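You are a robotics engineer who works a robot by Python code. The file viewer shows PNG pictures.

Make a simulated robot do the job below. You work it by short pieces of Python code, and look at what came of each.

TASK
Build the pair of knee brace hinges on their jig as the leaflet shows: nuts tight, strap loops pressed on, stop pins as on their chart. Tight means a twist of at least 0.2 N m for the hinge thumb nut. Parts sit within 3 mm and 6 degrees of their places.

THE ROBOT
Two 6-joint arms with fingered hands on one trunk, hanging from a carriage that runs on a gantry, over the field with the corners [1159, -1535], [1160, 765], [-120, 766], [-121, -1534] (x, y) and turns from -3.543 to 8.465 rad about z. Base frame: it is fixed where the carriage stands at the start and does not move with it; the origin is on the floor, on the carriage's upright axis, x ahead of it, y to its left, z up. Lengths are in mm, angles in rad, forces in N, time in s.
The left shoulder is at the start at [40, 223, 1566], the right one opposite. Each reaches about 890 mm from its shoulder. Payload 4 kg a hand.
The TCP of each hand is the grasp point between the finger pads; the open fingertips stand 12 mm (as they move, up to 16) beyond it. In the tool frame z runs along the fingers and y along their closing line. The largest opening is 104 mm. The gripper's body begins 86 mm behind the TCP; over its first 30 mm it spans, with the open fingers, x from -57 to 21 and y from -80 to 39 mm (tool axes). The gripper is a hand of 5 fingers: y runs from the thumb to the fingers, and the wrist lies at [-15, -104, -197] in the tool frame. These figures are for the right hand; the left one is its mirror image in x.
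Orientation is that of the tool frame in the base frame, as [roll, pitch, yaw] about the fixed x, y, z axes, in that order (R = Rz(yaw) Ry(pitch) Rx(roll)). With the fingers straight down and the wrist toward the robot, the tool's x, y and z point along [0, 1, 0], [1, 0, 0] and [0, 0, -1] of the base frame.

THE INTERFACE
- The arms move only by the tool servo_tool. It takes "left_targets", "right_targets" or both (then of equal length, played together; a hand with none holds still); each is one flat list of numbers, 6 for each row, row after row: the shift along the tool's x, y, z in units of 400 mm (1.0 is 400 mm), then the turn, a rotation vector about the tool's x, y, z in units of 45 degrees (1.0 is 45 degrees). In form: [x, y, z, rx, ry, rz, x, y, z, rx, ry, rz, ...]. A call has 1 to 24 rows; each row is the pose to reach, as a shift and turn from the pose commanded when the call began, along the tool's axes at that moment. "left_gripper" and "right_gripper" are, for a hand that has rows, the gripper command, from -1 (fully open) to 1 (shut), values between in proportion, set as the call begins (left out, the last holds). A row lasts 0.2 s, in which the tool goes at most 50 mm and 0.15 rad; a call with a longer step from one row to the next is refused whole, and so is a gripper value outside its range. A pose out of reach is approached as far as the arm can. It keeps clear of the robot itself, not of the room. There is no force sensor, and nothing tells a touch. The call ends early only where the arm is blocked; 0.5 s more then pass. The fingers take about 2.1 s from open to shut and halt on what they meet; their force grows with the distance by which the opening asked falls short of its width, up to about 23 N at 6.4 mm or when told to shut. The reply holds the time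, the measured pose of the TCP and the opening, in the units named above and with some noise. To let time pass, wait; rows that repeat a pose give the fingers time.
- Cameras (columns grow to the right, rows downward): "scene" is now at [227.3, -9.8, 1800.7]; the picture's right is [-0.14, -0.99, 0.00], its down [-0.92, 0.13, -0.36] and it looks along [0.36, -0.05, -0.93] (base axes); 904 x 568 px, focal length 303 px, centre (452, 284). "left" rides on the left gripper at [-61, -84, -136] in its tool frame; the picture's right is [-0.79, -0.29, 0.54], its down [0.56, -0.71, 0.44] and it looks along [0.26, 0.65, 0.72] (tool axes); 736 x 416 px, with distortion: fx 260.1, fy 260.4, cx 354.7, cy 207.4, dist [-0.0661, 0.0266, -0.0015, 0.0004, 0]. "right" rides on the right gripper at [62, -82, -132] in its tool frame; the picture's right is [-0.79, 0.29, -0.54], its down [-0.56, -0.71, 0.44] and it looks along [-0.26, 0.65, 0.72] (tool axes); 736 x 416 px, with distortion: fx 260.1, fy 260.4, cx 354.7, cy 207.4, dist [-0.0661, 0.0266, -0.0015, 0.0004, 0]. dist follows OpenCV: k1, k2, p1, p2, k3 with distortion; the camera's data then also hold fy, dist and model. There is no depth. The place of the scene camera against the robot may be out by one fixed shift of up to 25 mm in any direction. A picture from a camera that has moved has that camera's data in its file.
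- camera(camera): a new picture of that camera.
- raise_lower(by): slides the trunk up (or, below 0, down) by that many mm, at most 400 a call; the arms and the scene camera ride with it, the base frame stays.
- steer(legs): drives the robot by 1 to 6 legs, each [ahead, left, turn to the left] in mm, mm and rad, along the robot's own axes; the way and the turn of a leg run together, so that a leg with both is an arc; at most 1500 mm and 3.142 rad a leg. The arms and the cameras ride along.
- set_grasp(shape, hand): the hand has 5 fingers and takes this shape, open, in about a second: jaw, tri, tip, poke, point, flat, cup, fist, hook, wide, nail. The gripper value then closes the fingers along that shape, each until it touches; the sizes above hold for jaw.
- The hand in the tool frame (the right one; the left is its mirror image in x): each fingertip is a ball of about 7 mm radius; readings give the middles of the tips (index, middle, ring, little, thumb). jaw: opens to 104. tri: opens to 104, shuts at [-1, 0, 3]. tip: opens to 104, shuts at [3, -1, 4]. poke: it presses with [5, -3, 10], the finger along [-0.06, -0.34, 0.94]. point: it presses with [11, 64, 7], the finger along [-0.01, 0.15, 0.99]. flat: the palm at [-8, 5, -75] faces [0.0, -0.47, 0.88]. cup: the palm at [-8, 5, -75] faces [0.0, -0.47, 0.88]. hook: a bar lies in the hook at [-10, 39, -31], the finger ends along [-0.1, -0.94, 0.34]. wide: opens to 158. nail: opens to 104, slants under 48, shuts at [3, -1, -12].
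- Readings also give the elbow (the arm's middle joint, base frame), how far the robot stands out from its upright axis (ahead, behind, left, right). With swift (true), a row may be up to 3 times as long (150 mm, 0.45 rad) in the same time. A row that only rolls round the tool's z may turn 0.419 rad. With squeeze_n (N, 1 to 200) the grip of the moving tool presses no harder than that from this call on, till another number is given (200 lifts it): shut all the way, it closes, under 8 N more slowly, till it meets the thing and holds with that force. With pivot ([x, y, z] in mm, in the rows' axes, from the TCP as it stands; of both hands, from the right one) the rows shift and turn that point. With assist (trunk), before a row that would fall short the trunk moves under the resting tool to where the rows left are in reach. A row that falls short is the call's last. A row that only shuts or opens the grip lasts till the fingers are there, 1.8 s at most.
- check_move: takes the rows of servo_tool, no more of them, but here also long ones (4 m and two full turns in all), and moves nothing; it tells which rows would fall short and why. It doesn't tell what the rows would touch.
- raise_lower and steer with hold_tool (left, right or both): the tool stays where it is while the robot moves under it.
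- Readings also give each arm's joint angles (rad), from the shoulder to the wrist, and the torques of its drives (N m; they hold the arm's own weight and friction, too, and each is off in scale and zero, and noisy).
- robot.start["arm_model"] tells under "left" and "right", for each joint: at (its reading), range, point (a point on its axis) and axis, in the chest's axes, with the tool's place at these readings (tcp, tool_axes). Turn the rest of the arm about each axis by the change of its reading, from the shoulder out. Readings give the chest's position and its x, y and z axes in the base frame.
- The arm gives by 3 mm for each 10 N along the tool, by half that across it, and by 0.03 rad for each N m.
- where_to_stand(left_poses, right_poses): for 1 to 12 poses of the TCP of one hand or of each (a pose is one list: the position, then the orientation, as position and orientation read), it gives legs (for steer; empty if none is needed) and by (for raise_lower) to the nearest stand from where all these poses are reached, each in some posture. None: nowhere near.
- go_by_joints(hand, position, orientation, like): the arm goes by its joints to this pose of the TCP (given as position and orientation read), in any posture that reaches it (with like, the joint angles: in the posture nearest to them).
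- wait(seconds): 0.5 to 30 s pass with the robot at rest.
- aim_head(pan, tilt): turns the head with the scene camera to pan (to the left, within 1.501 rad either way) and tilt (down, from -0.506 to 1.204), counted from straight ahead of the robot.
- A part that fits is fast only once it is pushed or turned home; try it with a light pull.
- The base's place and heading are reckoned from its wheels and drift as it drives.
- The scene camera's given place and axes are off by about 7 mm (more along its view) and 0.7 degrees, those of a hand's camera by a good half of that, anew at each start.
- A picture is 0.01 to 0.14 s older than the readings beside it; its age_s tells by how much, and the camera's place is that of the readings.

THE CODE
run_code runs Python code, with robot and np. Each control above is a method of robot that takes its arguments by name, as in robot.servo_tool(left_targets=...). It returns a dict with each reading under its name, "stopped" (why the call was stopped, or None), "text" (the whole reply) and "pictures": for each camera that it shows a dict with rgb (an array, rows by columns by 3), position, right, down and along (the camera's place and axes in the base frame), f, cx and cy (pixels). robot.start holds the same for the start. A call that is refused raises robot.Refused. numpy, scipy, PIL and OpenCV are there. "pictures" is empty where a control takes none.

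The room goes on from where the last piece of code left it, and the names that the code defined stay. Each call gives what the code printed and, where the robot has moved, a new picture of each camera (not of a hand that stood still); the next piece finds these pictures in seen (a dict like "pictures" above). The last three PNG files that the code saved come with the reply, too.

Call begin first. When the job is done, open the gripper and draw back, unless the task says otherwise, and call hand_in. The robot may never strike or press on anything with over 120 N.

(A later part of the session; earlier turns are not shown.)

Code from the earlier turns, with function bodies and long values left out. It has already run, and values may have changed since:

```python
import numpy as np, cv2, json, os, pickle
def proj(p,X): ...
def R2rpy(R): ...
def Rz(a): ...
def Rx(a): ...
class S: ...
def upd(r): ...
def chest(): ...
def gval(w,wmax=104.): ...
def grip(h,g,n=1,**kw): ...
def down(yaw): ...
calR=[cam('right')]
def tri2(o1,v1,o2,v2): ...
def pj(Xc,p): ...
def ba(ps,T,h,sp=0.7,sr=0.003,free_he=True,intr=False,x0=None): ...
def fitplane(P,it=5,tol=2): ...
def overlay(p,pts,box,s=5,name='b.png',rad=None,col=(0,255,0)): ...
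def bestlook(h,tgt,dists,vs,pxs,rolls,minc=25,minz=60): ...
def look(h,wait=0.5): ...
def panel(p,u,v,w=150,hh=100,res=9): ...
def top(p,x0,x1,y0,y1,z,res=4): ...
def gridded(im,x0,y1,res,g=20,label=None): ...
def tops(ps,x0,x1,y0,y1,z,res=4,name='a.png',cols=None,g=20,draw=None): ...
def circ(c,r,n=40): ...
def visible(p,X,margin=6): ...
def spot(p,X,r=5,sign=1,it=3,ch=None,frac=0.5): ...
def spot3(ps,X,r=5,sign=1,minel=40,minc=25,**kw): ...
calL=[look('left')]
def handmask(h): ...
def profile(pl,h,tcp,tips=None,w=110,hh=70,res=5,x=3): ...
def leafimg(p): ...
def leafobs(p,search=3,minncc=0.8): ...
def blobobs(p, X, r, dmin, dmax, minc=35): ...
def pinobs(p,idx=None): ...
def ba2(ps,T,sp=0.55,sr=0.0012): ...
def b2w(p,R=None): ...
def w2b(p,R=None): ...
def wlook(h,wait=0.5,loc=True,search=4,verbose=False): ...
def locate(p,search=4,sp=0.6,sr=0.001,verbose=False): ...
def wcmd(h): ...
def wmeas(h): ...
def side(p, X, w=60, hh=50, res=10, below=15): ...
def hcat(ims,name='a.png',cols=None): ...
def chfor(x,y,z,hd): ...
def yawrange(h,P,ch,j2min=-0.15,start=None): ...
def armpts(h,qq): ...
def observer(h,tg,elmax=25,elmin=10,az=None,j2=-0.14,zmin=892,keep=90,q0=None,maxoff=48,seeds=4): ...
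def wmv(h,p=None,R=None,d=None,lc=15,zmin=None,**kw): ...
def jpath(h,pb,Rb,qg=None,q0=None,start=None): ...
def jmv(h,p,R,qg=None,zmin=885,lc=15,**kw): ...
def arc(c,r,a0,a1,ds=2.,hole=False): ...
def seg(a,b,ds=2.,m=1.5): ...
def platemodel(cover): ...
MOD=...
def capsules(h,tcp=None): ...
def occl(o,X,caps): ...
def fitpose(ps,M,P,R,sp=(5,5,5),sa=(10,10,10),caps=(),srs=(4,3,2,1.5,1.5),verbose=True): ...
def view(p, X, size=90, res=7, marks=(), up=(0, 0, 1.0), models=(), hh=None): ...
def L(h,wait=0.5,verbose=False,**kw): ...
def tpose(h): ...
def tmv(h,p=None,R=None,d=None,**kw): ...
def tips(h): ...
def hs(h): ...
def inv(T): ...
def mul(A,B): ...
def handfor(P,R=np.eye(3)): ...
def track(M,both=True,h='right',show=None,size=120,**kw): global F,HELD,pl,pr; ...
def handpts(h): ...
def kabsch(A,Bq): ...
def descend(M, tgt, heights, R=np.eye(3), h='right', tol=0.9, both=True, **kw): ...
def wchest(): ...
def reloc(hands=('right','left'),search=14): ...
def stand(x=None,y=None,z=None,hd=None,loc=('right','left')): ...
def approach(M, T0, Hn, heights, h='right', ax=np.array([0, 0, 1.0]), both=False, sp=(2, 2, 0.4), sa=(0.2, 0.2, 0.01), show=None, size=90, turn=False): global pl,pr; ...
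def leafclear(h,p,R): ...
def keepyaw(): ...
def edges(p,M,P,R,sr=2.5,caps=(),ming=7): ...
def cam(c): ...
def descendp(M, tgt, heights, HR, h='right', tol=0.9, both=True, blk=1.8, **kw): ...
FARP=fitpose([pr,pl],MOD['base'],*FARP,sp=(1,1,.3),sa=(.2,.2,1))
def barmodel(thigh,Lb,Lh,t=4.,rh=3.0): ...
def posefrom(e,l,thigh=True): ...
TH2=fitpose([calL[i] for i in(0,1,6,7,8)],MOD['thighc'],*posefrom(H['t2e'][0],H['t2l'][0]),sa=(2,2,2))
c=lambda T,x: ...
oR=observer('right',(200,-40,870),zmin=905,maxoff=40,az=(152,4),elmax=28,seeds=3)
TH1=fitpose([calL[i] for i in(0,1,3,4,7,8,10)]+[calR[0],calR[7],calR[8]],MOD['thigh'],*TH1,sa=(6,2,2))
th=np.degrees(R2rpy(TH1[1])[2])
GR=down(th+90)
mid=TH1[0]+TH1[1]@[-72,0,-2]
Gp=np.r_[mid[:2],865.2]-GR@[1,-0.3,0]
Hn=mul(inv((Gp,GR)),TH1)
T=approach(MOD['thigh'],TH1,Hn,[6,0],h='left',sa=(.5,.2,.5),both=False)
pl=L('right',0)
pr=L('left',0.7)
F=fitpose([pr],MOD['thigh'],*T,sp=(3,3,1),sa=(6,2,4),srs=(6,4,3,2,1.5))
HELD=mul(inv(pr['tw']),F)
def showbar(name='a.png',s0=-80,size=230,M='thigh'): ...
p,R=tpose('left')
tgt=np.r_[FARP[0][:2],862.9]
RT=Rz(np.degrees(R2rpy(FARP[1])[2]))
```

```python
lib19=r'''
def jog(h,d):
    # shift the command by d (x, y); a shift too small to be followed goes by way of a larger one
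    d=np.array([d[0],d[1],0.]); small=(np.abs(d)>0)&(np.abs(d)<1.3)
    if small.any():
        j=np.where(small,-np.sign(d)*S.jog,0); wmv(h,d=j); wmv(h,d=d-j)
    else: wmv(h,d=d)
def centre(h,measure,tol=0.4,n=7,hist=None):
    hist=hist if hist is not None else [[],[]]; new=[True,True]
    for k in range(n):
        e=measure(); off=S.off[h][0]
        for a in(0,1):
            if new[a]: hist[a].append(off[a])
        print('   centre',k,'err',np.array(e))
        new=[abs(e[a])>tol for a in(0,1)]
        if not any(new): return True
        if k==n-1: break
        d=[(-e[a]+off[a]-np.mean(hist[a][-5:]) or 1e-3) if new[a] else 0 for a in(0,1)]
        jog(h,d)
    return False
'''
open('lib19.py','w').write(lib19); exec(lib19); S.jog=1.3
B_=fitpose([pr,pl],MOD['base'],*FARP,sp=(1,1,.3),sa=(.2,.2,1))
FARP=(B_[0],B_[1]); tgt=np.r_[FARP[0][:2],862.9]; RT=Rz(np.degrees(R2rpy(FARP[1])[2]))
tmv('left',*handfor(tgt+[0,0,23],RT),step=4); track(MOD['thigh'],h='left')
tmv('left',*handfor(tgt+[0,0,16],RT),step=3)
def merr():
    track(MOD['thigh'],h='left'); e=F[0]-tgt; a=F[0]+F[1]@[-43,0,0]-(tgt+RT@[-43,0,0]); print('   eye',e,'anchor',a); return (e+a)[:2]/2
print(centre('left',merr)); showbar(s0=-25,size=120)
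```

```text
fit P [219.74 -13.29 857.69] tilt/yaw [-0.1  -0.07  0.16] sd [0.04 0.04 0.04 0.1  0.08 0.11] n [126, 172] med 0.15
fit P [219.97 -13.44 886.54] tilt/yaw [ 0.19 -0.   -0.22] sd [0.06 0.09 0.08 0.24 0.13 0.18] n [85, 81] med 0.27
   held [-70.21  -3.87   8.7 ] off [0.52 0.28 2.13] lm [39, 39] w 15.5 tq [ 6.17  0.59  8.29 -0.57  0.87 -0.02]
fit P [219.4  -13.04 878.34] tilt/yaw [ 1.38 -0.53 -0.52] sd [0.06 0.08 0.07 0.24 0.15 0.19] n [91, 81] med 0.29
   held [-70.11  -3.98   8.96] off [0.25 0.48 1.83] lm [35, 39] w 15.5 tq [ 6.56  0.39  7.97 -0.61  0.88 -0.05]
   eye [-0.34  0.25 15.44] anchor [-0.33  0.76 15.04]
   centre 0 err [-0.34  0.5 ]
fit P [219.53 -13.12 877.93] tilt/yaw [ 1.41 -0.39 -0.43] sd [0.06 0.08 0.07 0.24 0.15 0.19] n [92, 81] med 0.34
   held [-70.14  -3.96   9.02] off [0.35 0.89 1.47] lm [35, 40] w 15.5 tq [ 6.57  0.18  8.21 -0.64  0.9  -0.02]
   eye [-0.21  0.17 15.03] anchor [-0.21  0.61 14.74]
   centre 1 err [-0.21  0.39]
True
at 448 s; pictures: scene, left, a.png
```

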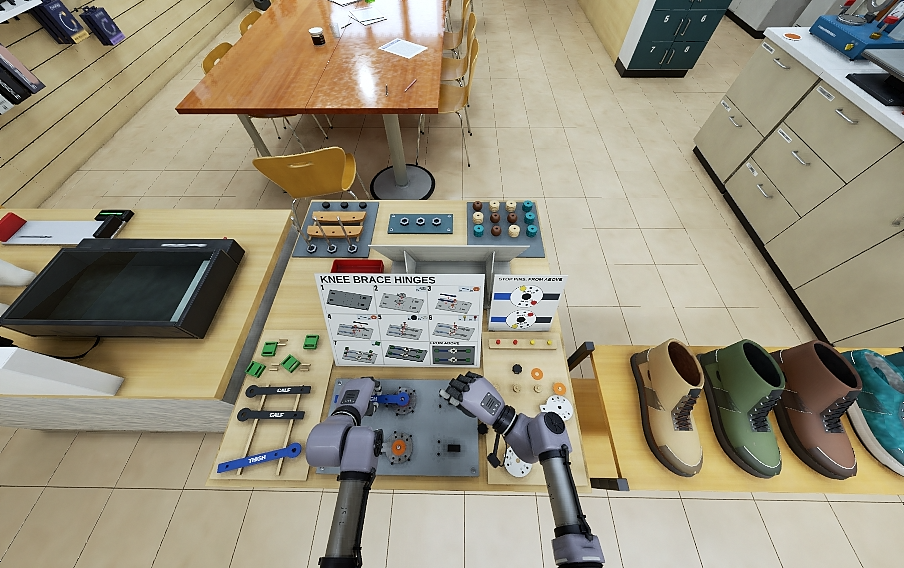

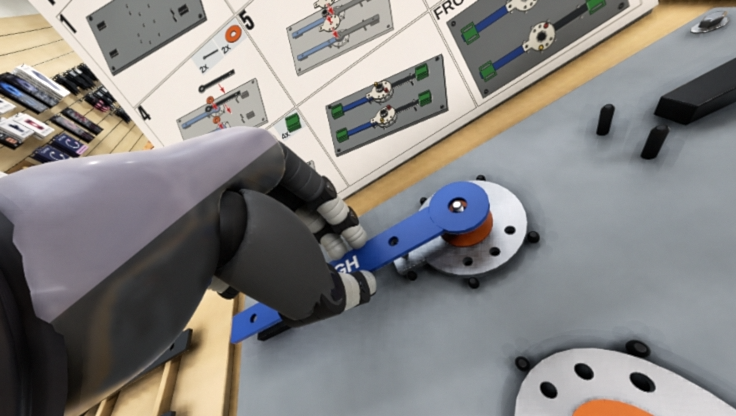

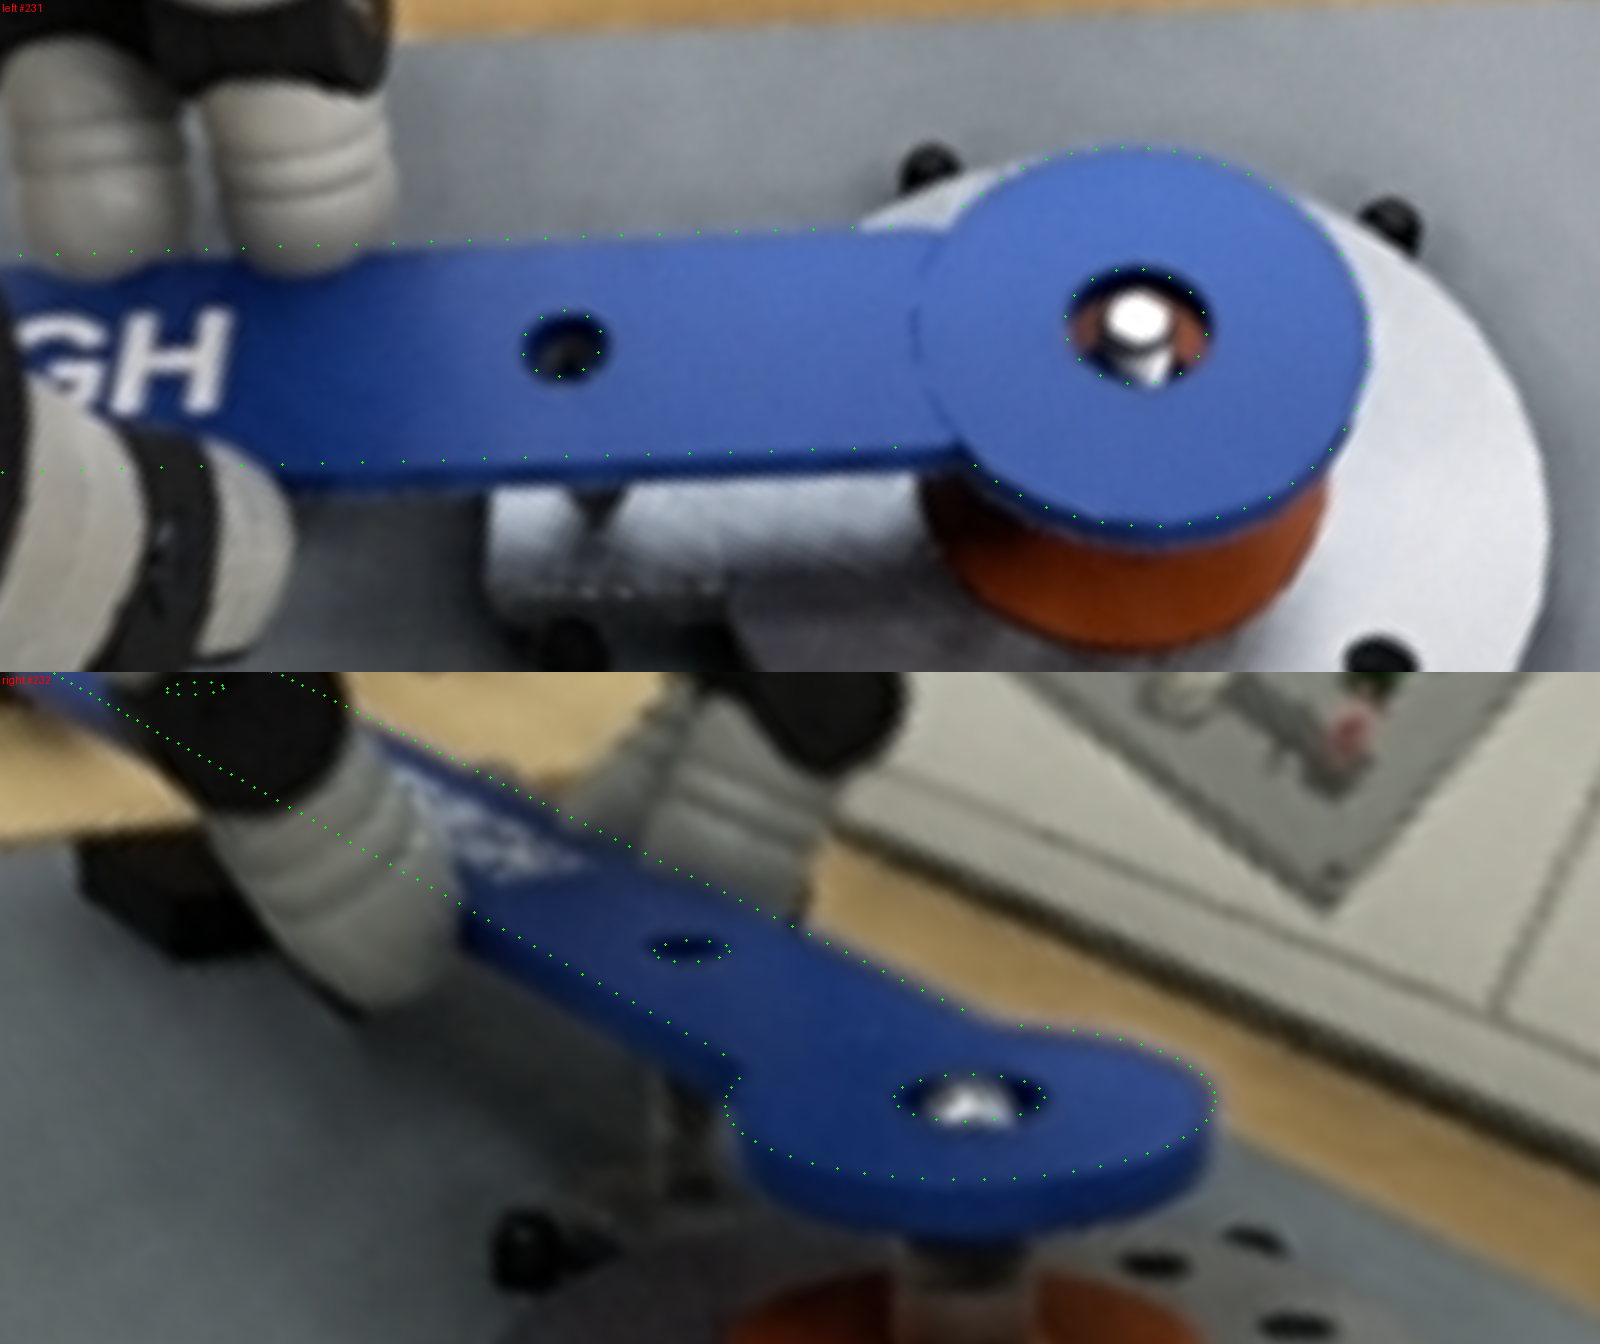

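```python
def sink(h,M,tgt,zs,lim=1.6,tilt=2.5,**kw):
    for z in zs:
        dz=tgt[2]+z-F[0][2]; wmv(h,d=[0,0,dz],step=1.5); track(M,h=h,**kw)
        e=F[0]-tgt; a=np.degrees(np.arccos(F[1][2,2])); print('   z',z,'err',e,'tilt %.1f'%a)
        if e[2]-z>lim or a>tilt: print('   HALT'); return False
    return True
ok=sink('left',MOD['thigh'],tgt,[12,9,5,1.5]); showbar(s0=-25,size=120)
```

```text
fit P [219.77 -12.52 874.48] tilt/yaw [1.01 0.25 0.45] sd [0.05 0.09 0.07 0.24 0.13 0.15] n [92, 83] med 0.28
   held [-70.27  -3.52   9.53] off [0.43 1.   1.51] lm [33, 39] w 15.5 tq [ 6.44  0.17  8.08 -0.66  0.96 -0.05]
   z 12 err [ 0.04  0.77 11.58] tilt 1.0
fit P [219.91 -13.27 871.3 ] tilt/yaw [ 3.85 -0.29 -0.58] sd [0.06 0.08 0.07 0.24 0.15 0.18] n [88, 83] med 0.27
   held [-70.33  -4.01  10.1 ] off [0.44 0.7  1.52] lm [32, 39] w 14.4 tq [ 6.64  0.82  7.86 -0.54  0.94 -0.04]
   z 9 err [0.17 0.01 8.4 ] tilt 3.9
   HALT
at 450 s; pictures: scene, left, a.png
```

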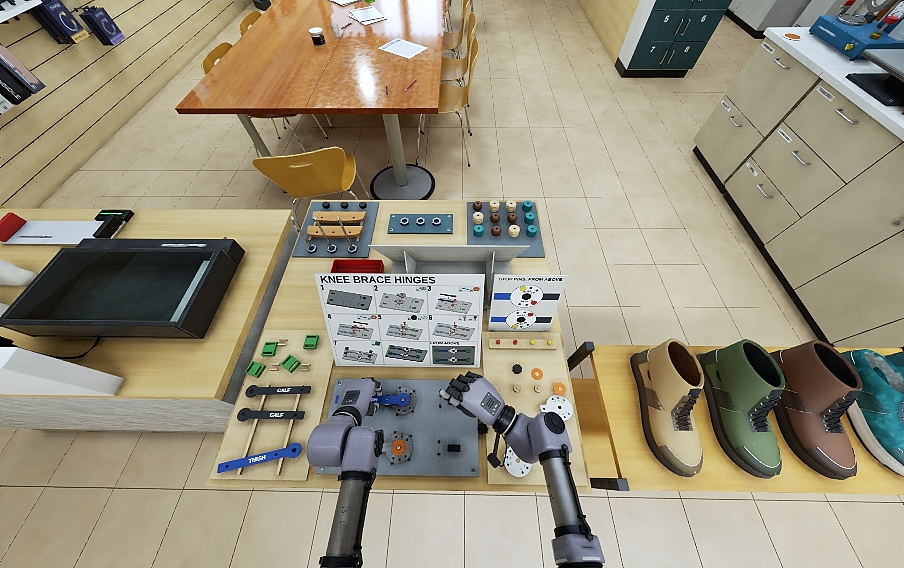

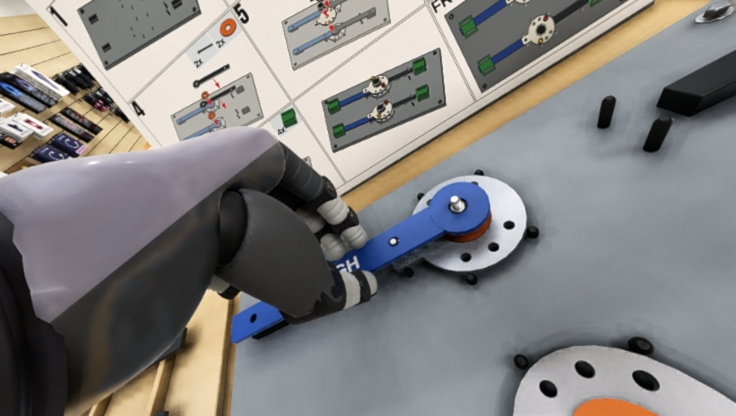

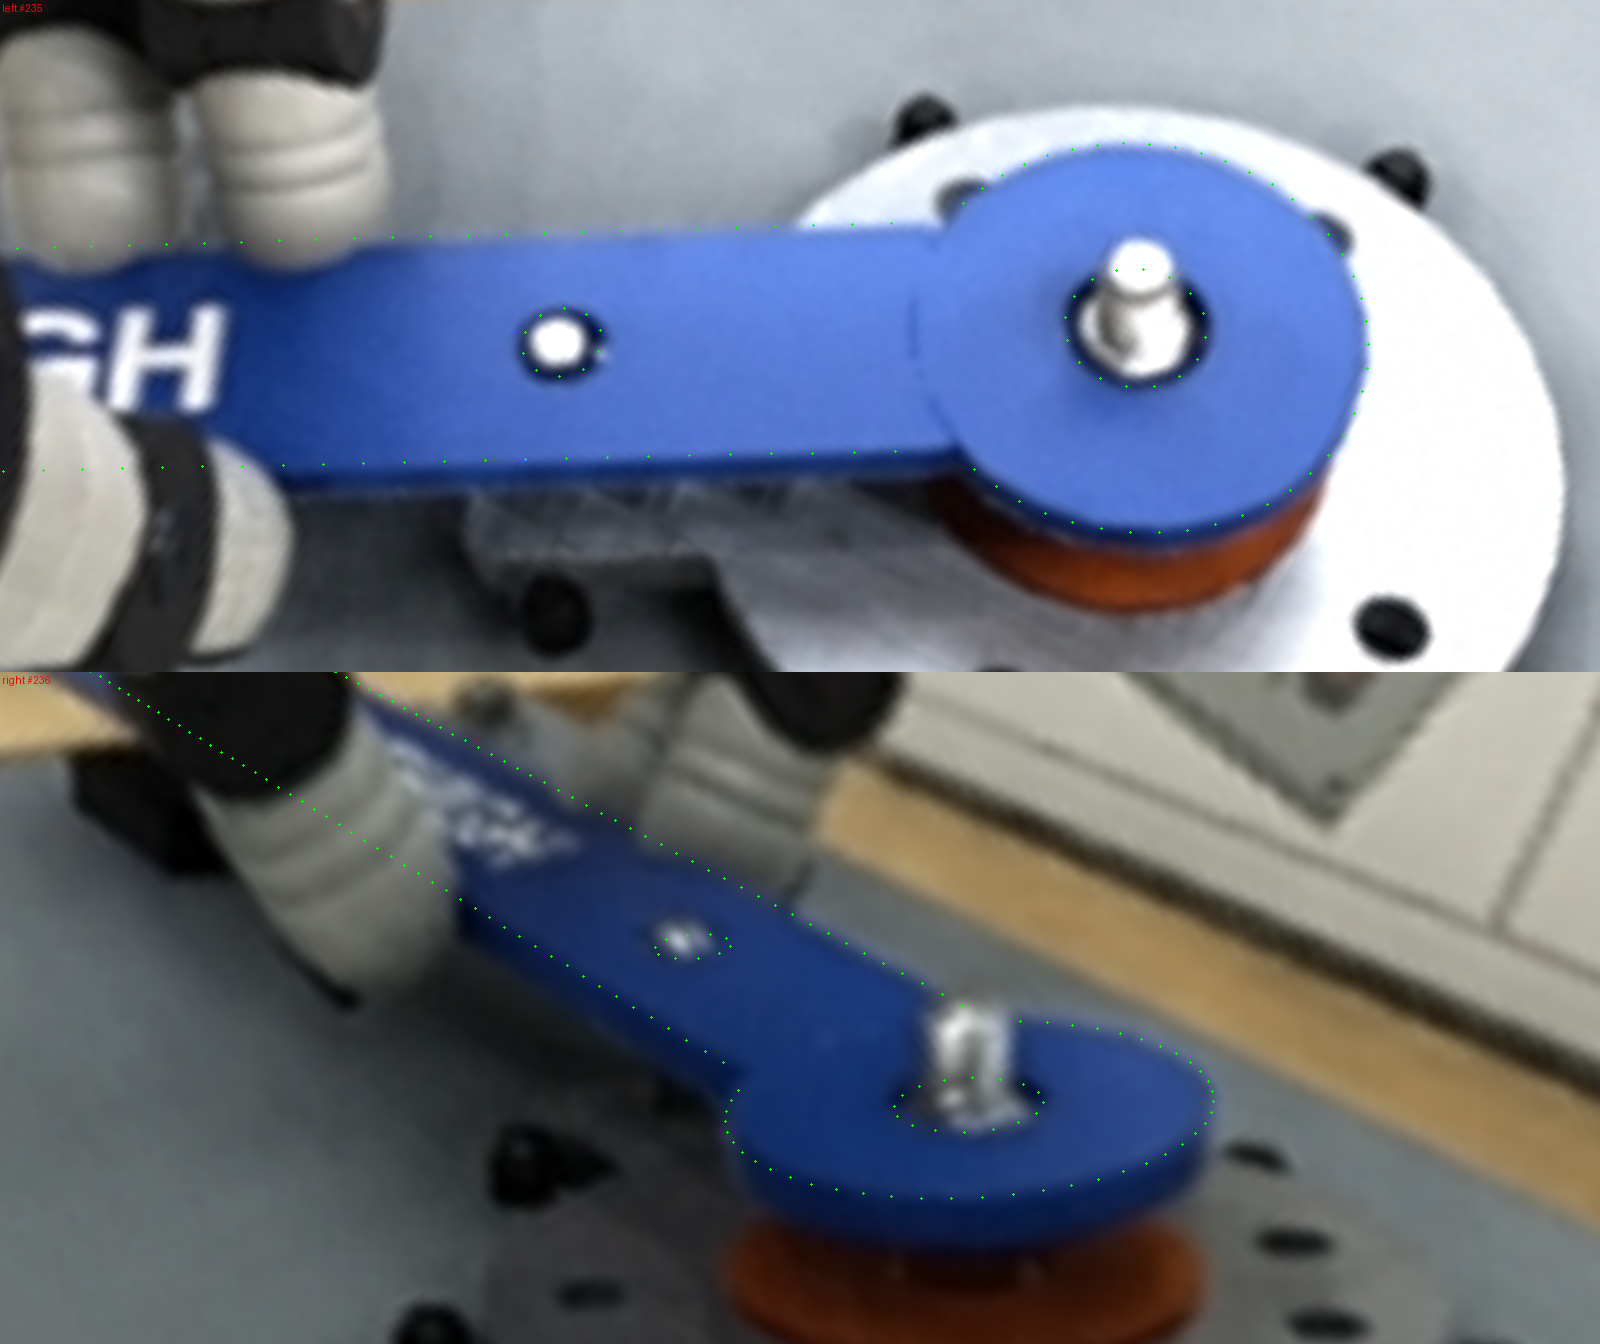

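```python
ok=sink('left',MOD['thigh'],tgt,[5,2,0.3],tilt=7); hs('left'); showbar(s0=-45,size=160)
```

```text
fit P [218.87 -12.93 868.51] tilt/yaw [ 2.22 -0.07  1.23] sd [0.06 0.08 0.07 0.24 0.08 0.09] n [92, 84] med 0.27
   held [-70.36  -2.76   9.4 ] off [-0.53 -0.2   1.34] lm [31, 40] w 14.4 tq [ 5.74 -0.13  7.76 -0.64  0.75 -0.02]
   z 5 err [-0.87  0.35  5.61] tilt 2.2
fit P [219.44 -12.82 863.94] tilt/yaw [ 1.41 -0.11  1.14] sd [0.06 0.07 0.07 0.23 0.1  0.1 ] n [87, 82] med 0.19
   held [-70.29  -2.74   9.55] off [ 0.09 -0.06  0.51] lm [30, 38] w 14.4 tq [ 6.49 -0.03  7.77 -0.63  0.83 -0.03]
   z 2 err [-0.3   0.47  1.04] tilt 1.4
fit P [219.54 -12.87 863.77] tilt/yaw [ 0.47 -0.28  1.19] sd [0.06 0.07 0.07 0.23 0.1  0.1 ] n [85, 81] med 0.19
   held [-70.31  -2.82   8.9 ] off [ 0.23 -0.04  0.46] lm [30, 38] w 14.4 tq [ 6.27  0.58  7.82 -0.59  0.75 -0.05]
   z 0.3 err [-0.19  0.41  0.87] tilt 0.5
left t 454.1 meas-cmd [ 0.04 -1.85  0.72] [ 0.11 -0.22  0.06] w 14.4 tq [ 6.27  0.58  7.82 -0.59  0.75 -0.05] tips [[-6.7, 11.6, 4.6], [10.5, 13.6, 2.9], [0.8, -18.6, 3.4]]
at 454 s; pictures: scene, left, a.png
```

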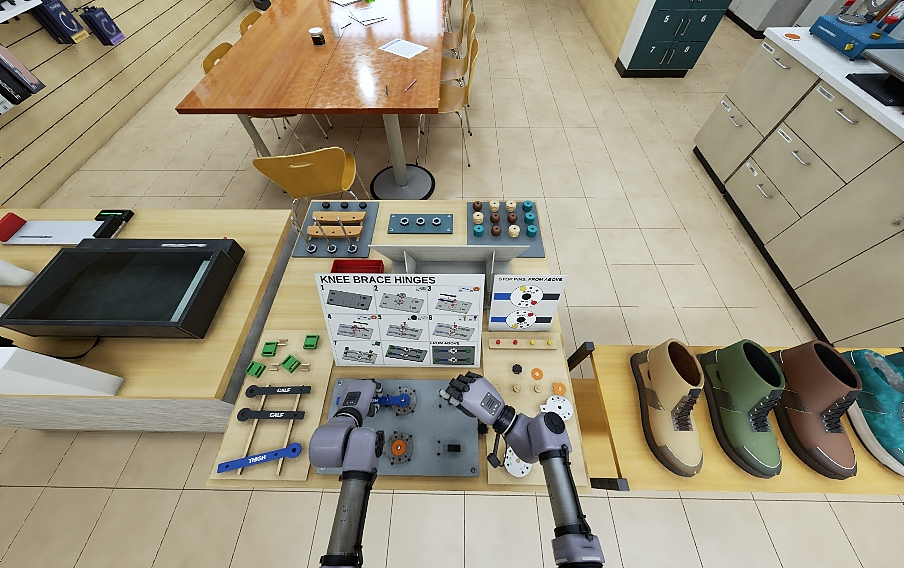

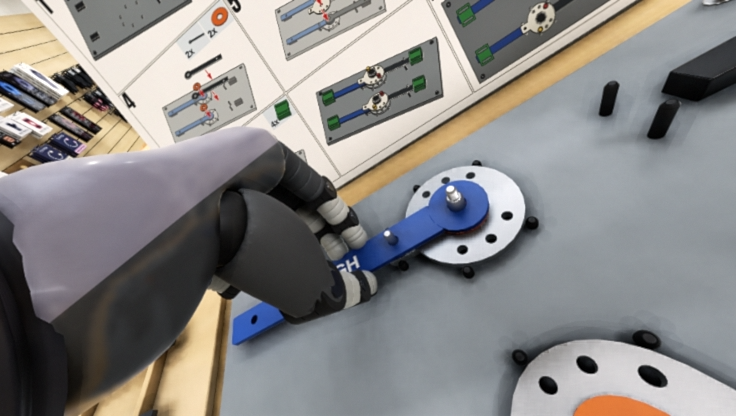

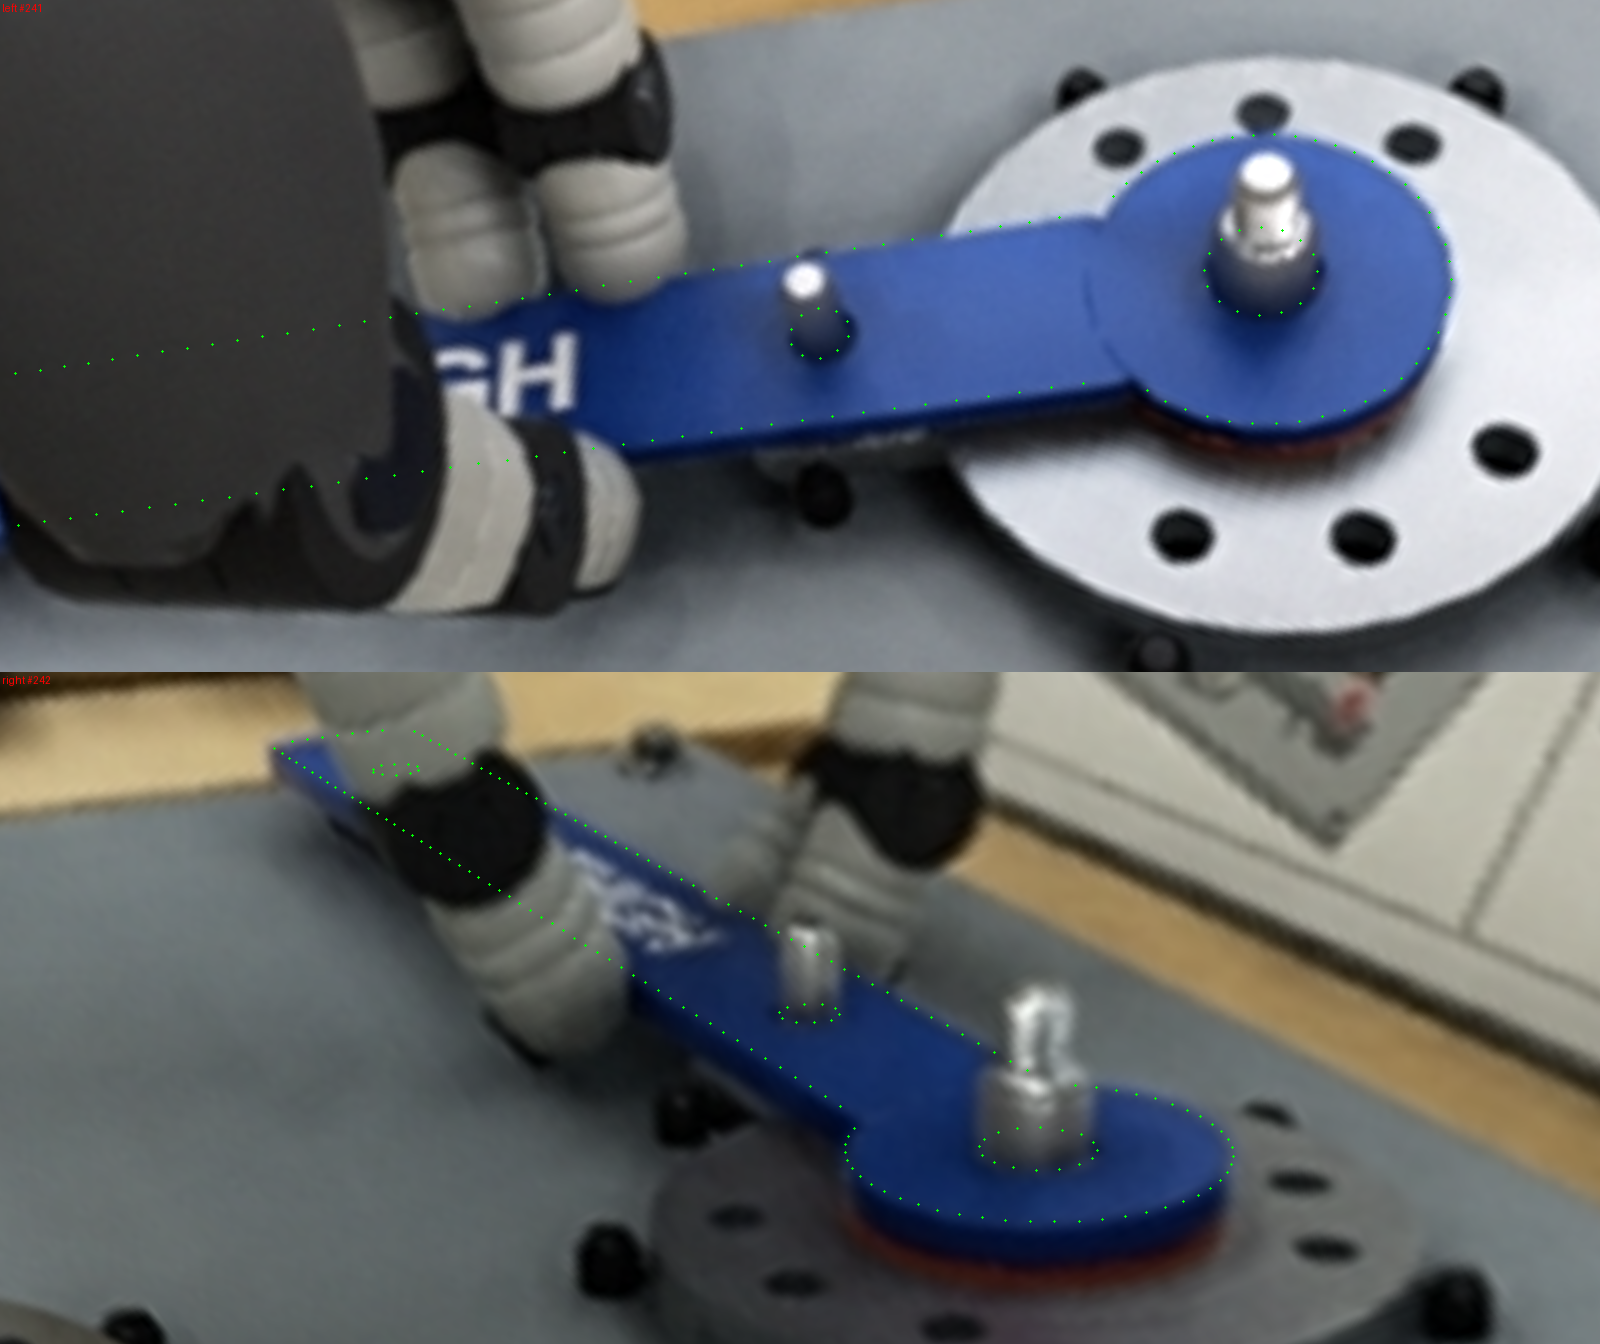

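```python
def turnabout(h,c,deg,dz=0):
    p,R=wcmd(h); c=np.array(c,float)-S.off[h][0]; wmv(h,c+Rz(deg)@(p-c)+[0,0,dz],Rz(deg)@R)
turnabout('left',F[0],-1.25); track(MOD['thigh'],h='left')
grip('left',gval(32)); upd(robot.wait(seconds=0.5)); wmv('left',d=[0,0,45],step=8)
pr=L('left'); pl=L('right',0); F=fitpose([pr,pl],MOD['thigh'],*F); THF=F
FARP=fitpose([pr,pl],MOD['base'],*FARP,sp=(1,1,.3),sa=(.2,.2,1))
showbar(s0=-75,size=230)
```

```text
fit P [219.25 -12.5  863.6 ] tilt/yaw [-0.11 -0.32 -0.47] sd [0.06 0.08 0.08 0.23 0.09 0.1 ] n [79, 77] med 0.17
   held [-70.34  -2.85   9.27] off [-0.12  0.4   0.65] lm [30, 38] w 13.5 tq [ 6.47  0.41  7.82 -0.56  0.84 -0.03]
fit P [219.34 -12.4  863.12] tilt/yaw [-1.97 -0.17 -0.37] sd [0.06 0.07 0.08 0.22 0.05 0.06] n [104, 146] med 0.21
fit P [219.48 -13.02 857.68] tilt/yaw [-0.05 -0.02  0.08] sd [0.04 0.04 0.04 0.08 0.09 0.12] n [169, 180] med 0.12
at 460 s; pictures: scene, left, a.png
```

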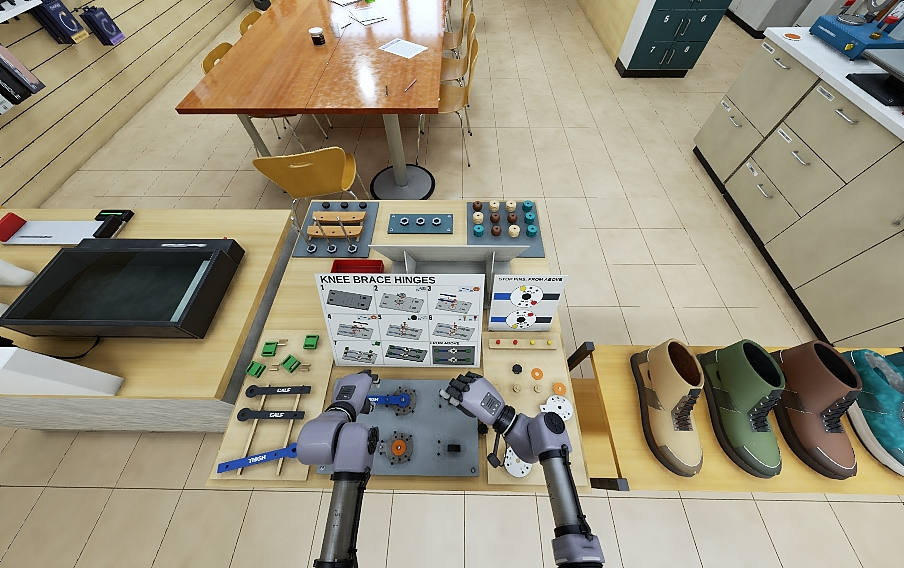

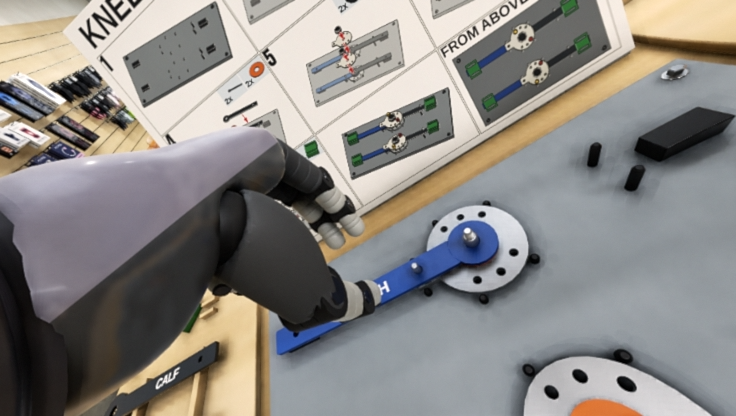

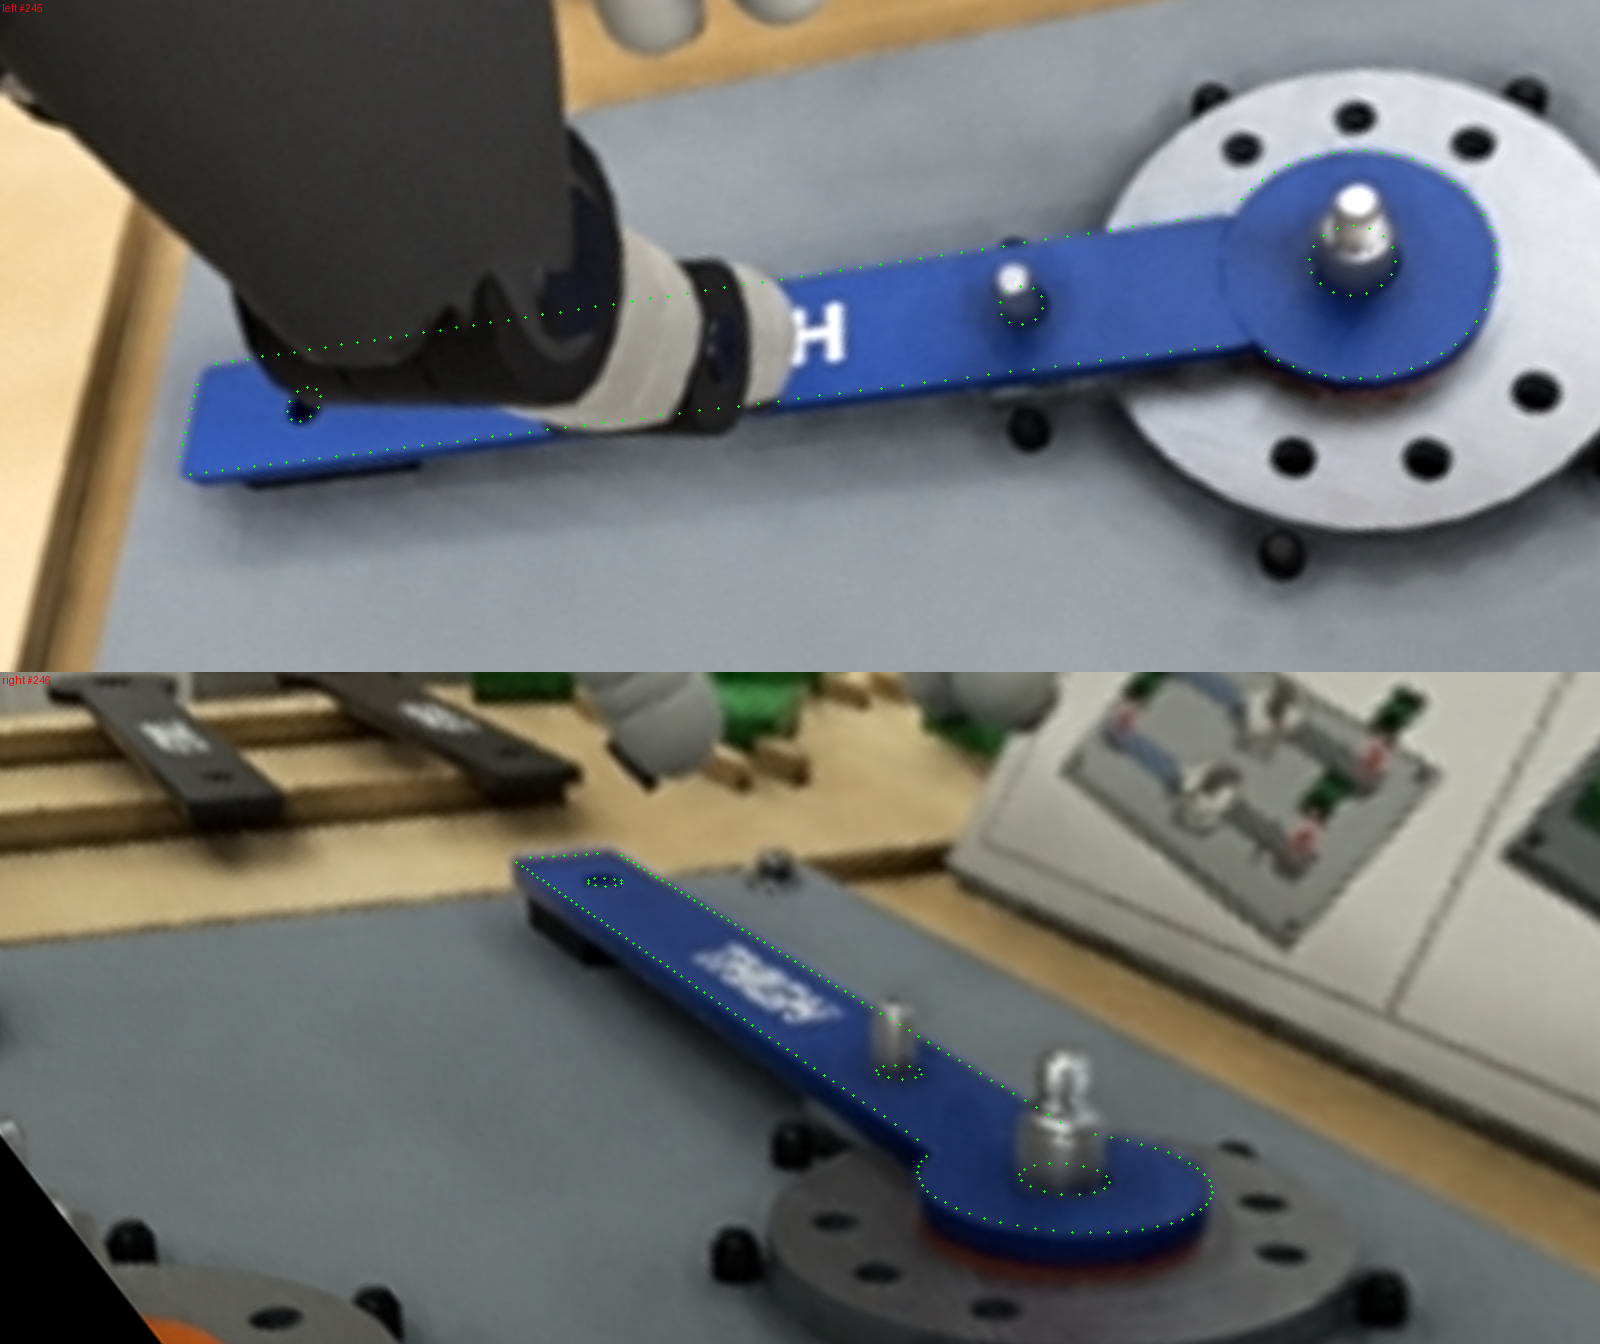

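```python
TH2=fitpose([calL[i] for i in(0,1,6,7,8)],MOD['thigh'],*TH2,sa=(.3,.3,2))
TH2=(TH2[0],Rz(np.degrees(R2rpy(TH2[1])[2])))
def bargrasp(T,s,zc=4.2):
    th=np.degrees(R2rpy(T[1])[2]); GR=down(th+90)@Rx(-1.0); mid=T[0]+T[1]@[s,0,-2]
    Gp=mid-GR@[1,-1.0,zc]; return mul(inv((Gp,GR)),T)
Hn=bargrasp(TH2,-75)
wmv('left',[60,-100,950],down(95))
T=approach(MOD['thigh'],TH2,Hn,[60,22,6,0],h='left',sa=(.2,.2,.5))
grip('left',1,squeeze_n=12); pr=L('left',0.7); hs('left')
F=fitpose([pr],MOD['thigh'],*T,sp=(3,3,.5),sa=(2,1,4),srs=(6,4,3,2,1.5)); HELD=mul(inv(pr['tw']),F); print(HELD[0])
wmv('left',d=[0,0,8],step=3); wmv('left',d=[0,0,42],step=8)
track(MOD['thigh'],h='left',both=False,sp=(2,2,2),sa=(3,3,3),srs=(6,4,3,2,1.5),show='a.png',size=200); hs('left')
```

```text
fit P [ -42.07 -135.04  860.82] tilt/yaw [-0.73  0.77 13.5 ] sd [0.06 0.03 0.12 0.26 0.11 0.02] n [192, 135, 190, 192, 160] med 0.35
  z 60 part [ -42.65 -135.62  860.55] [-0.13  0.   13.38] in hand [-72.68  -1.68  61.21] err [ 1.32 -0.71 -0.99] off [1.55 0.5  0.82] lm 0 tq [0.8  5.04 0.54]
  z 22 part [ -41.74 -134.17  860.  ] [-0.26 -0.09 13.67] in hand [-75.31   0.27  25.47] err [-1.31  1.24  1.27] off [1.58 0.06 1.51] lm 0 tq [0.56 5.19 0.72]
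  z 6 part [ -41.61 -134.89  859.85] [-0.3  -0.02 13.44] in hand [-74.68  -1.58   8.74] err [-0.68 -0.62  0.54] off [ 0.89 -0.23  1.76] lm 0 tq [0.93 4.87 0.67]
  z 0 part [ -42.41 -135.1   860.28] [-0.18  0.12 13.18] in hand [-74.92  -0.87   2.42] err [-0.92  0.1   0.22] off [-0.73 -0.99  2.26] lm 0 tq [1.25 5.28 0.76]
left t 469.7 meas-cmd [-0.73 -0.99  2.16] [ 0.24  0.07 -0.02] w 5.3 tq [ 1.21 10.12  5.4  -0.59  0.76 -0.08] tips [[-5.4, 4.0, 3.9], [9.0, 6.7, 2.0], [-1.2, -7.8, 0.9]]
fit P [ -42.7  -127.1   861.19] tilt/yaw [ 7.77 -2.72 24.85] sd [0.09 0.29 0.41 0.76 0.77 0.42] n [56] med 0.36
[-76.53   6.99   1.55]
fit P [ -41.71 -125.59  910.82] tilt/yaw [ 9.61  2.56 26.  ] sd [0.11 0.4  0.59 0.97 1.   0.71] n [51] med 0.33
   held [-76.72   6.54   1.21] off [-0.03  0.91  1.46] lm [0] w 3.3 tq [ 0.95  9.83  4.76 -0.67  0.66 -0.05]
left t 472.8 meas-cmd [-0.03  0.91  1.46] [ 0.24  0.07 -0.02] w 3.3 tq [ 0.95  9.83  4.76 -0.67  0.66 -0.05] tips [[-5.4, 4.0, 3.9], [9.7, 7.2, 2.2], [-0.8, -8.3, 2.1]]
at 473 s; pictures: scene, left, a.png
```

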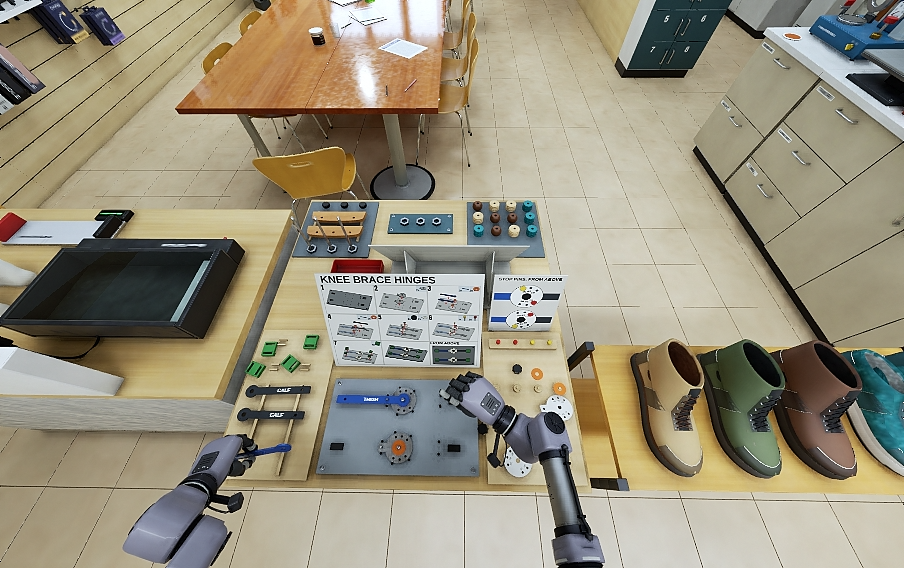

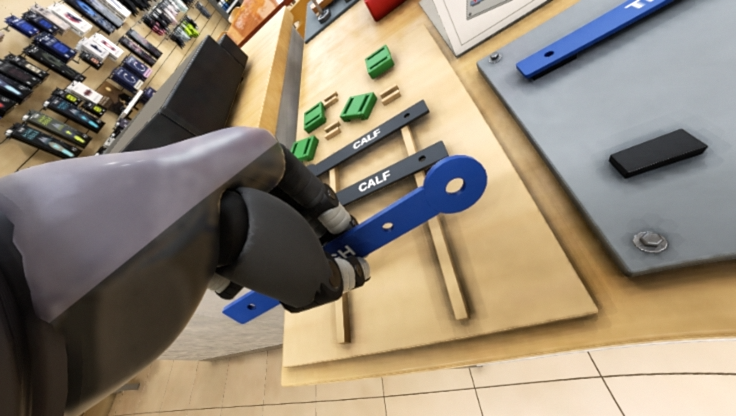

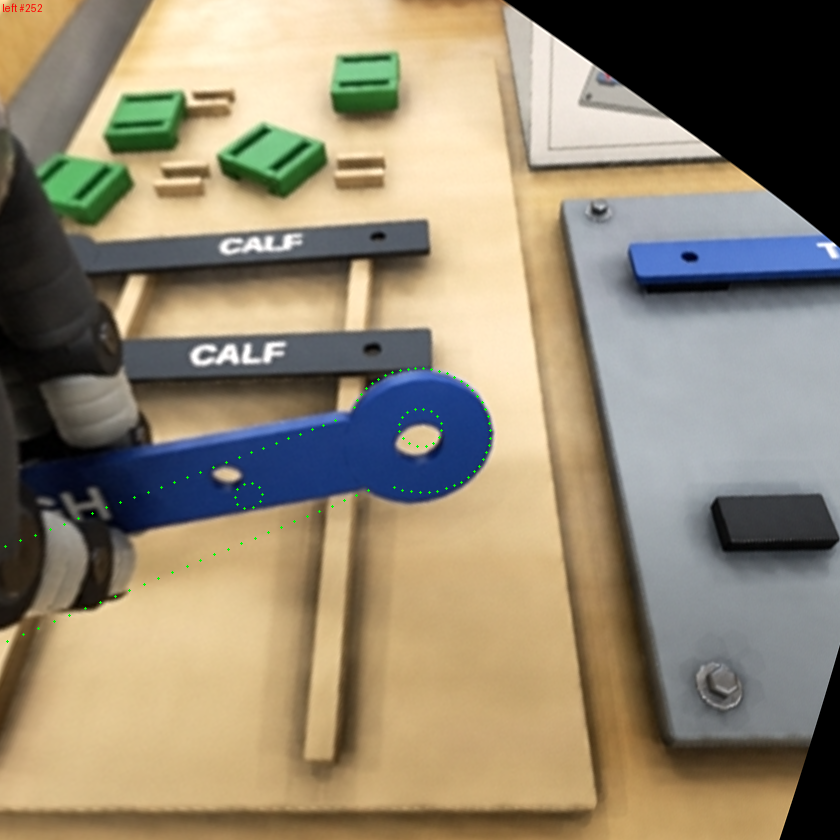

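```python
pl=L('right',0)
res=[]
for roll in (60,75,90):
    for zc in (-3,1,5):
        R0=pr['tw'][1]@down(90).T@Rx(roll); mid=pr['tw'][0]+pr['tw'][1]@[1,-1,zc]
        P0=mid-R0@[-75,0,-2]
        Fx=fitpose([pr],MOD['thigh'],P0,R0,sp=(3,3,4),sa=(10,5,5),srs=(8,6,4,3,2,1.5),verbose=False)
        Xl,nn,u,w=edges(pr,MOD['thigh'],*Fx,1.5); e=np.abs(((proj(pr,Fx[0]+Xl@Fx[1].T)-u)*nn).sum(1))
        res.append(((e<0.5).sum(),Fx)); print(roll,zc,(e<0.5).sum(),Fx[0],np.degrees(R2rpy(Fx[1])),'mid in hand',mul(inv(pr['tw']),Fx)[0]+mul(inv(pr['tw']),Fx)[1]@[-75,0,-2])
F=max(res,key=lambda r:r[0])[1]; HELD=mul(inv(pr['tw']),F); showbar(s0=-75,size=230)
```

```text
60 -3 66 [ -42.   -134.03  916.28] [69.07 -0.77  9.78] mid in hand [ 0.23  5.47 -2.69]
60 1 65 [ -42.   -134.03  916.27] [69.12 -0.96  9.69] mid in hand [ 0.22  5.58 -2.43]
60 5 50 [ -42.56 -127.71  912.99] [ 8.24 -2.95  9.76] mid in hand [-0.78 10.04  4.79]
75 -3 66 [ -41.98 -134.11  916.39] [69.26 -0.7   9.83] mid in hand [ 0.24  5.32 -2.91]
75 1 64 [ -42.   -134.02  916.25] [69.18 -0.88  9.74] mid in hand [ 0.22  5.52 -2.53]
75 5 39 [ -41.75 -131.99  913.42] [ 66.89 -12.97  16.11] mid in hand [-2.22 -1.16 15.93]
90 -3 65 [ -42.   -134.18  916.47] [69.43 -0.85  9.76] mid in hand [ 0.26  5.35 -2.8 ]
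90 1 65 [ -41.99 -134.13  916.41] [69.32 -0.78  9.79] mid in hand [ 0.24  5.36 -2.82]
90 5 38 [ -41.75 -132.07  913.52] [ 67.05 -12.89  16.18] mid in hand [-2.17 -1.32 15.72]
at 473 s; pictures: a.png
```

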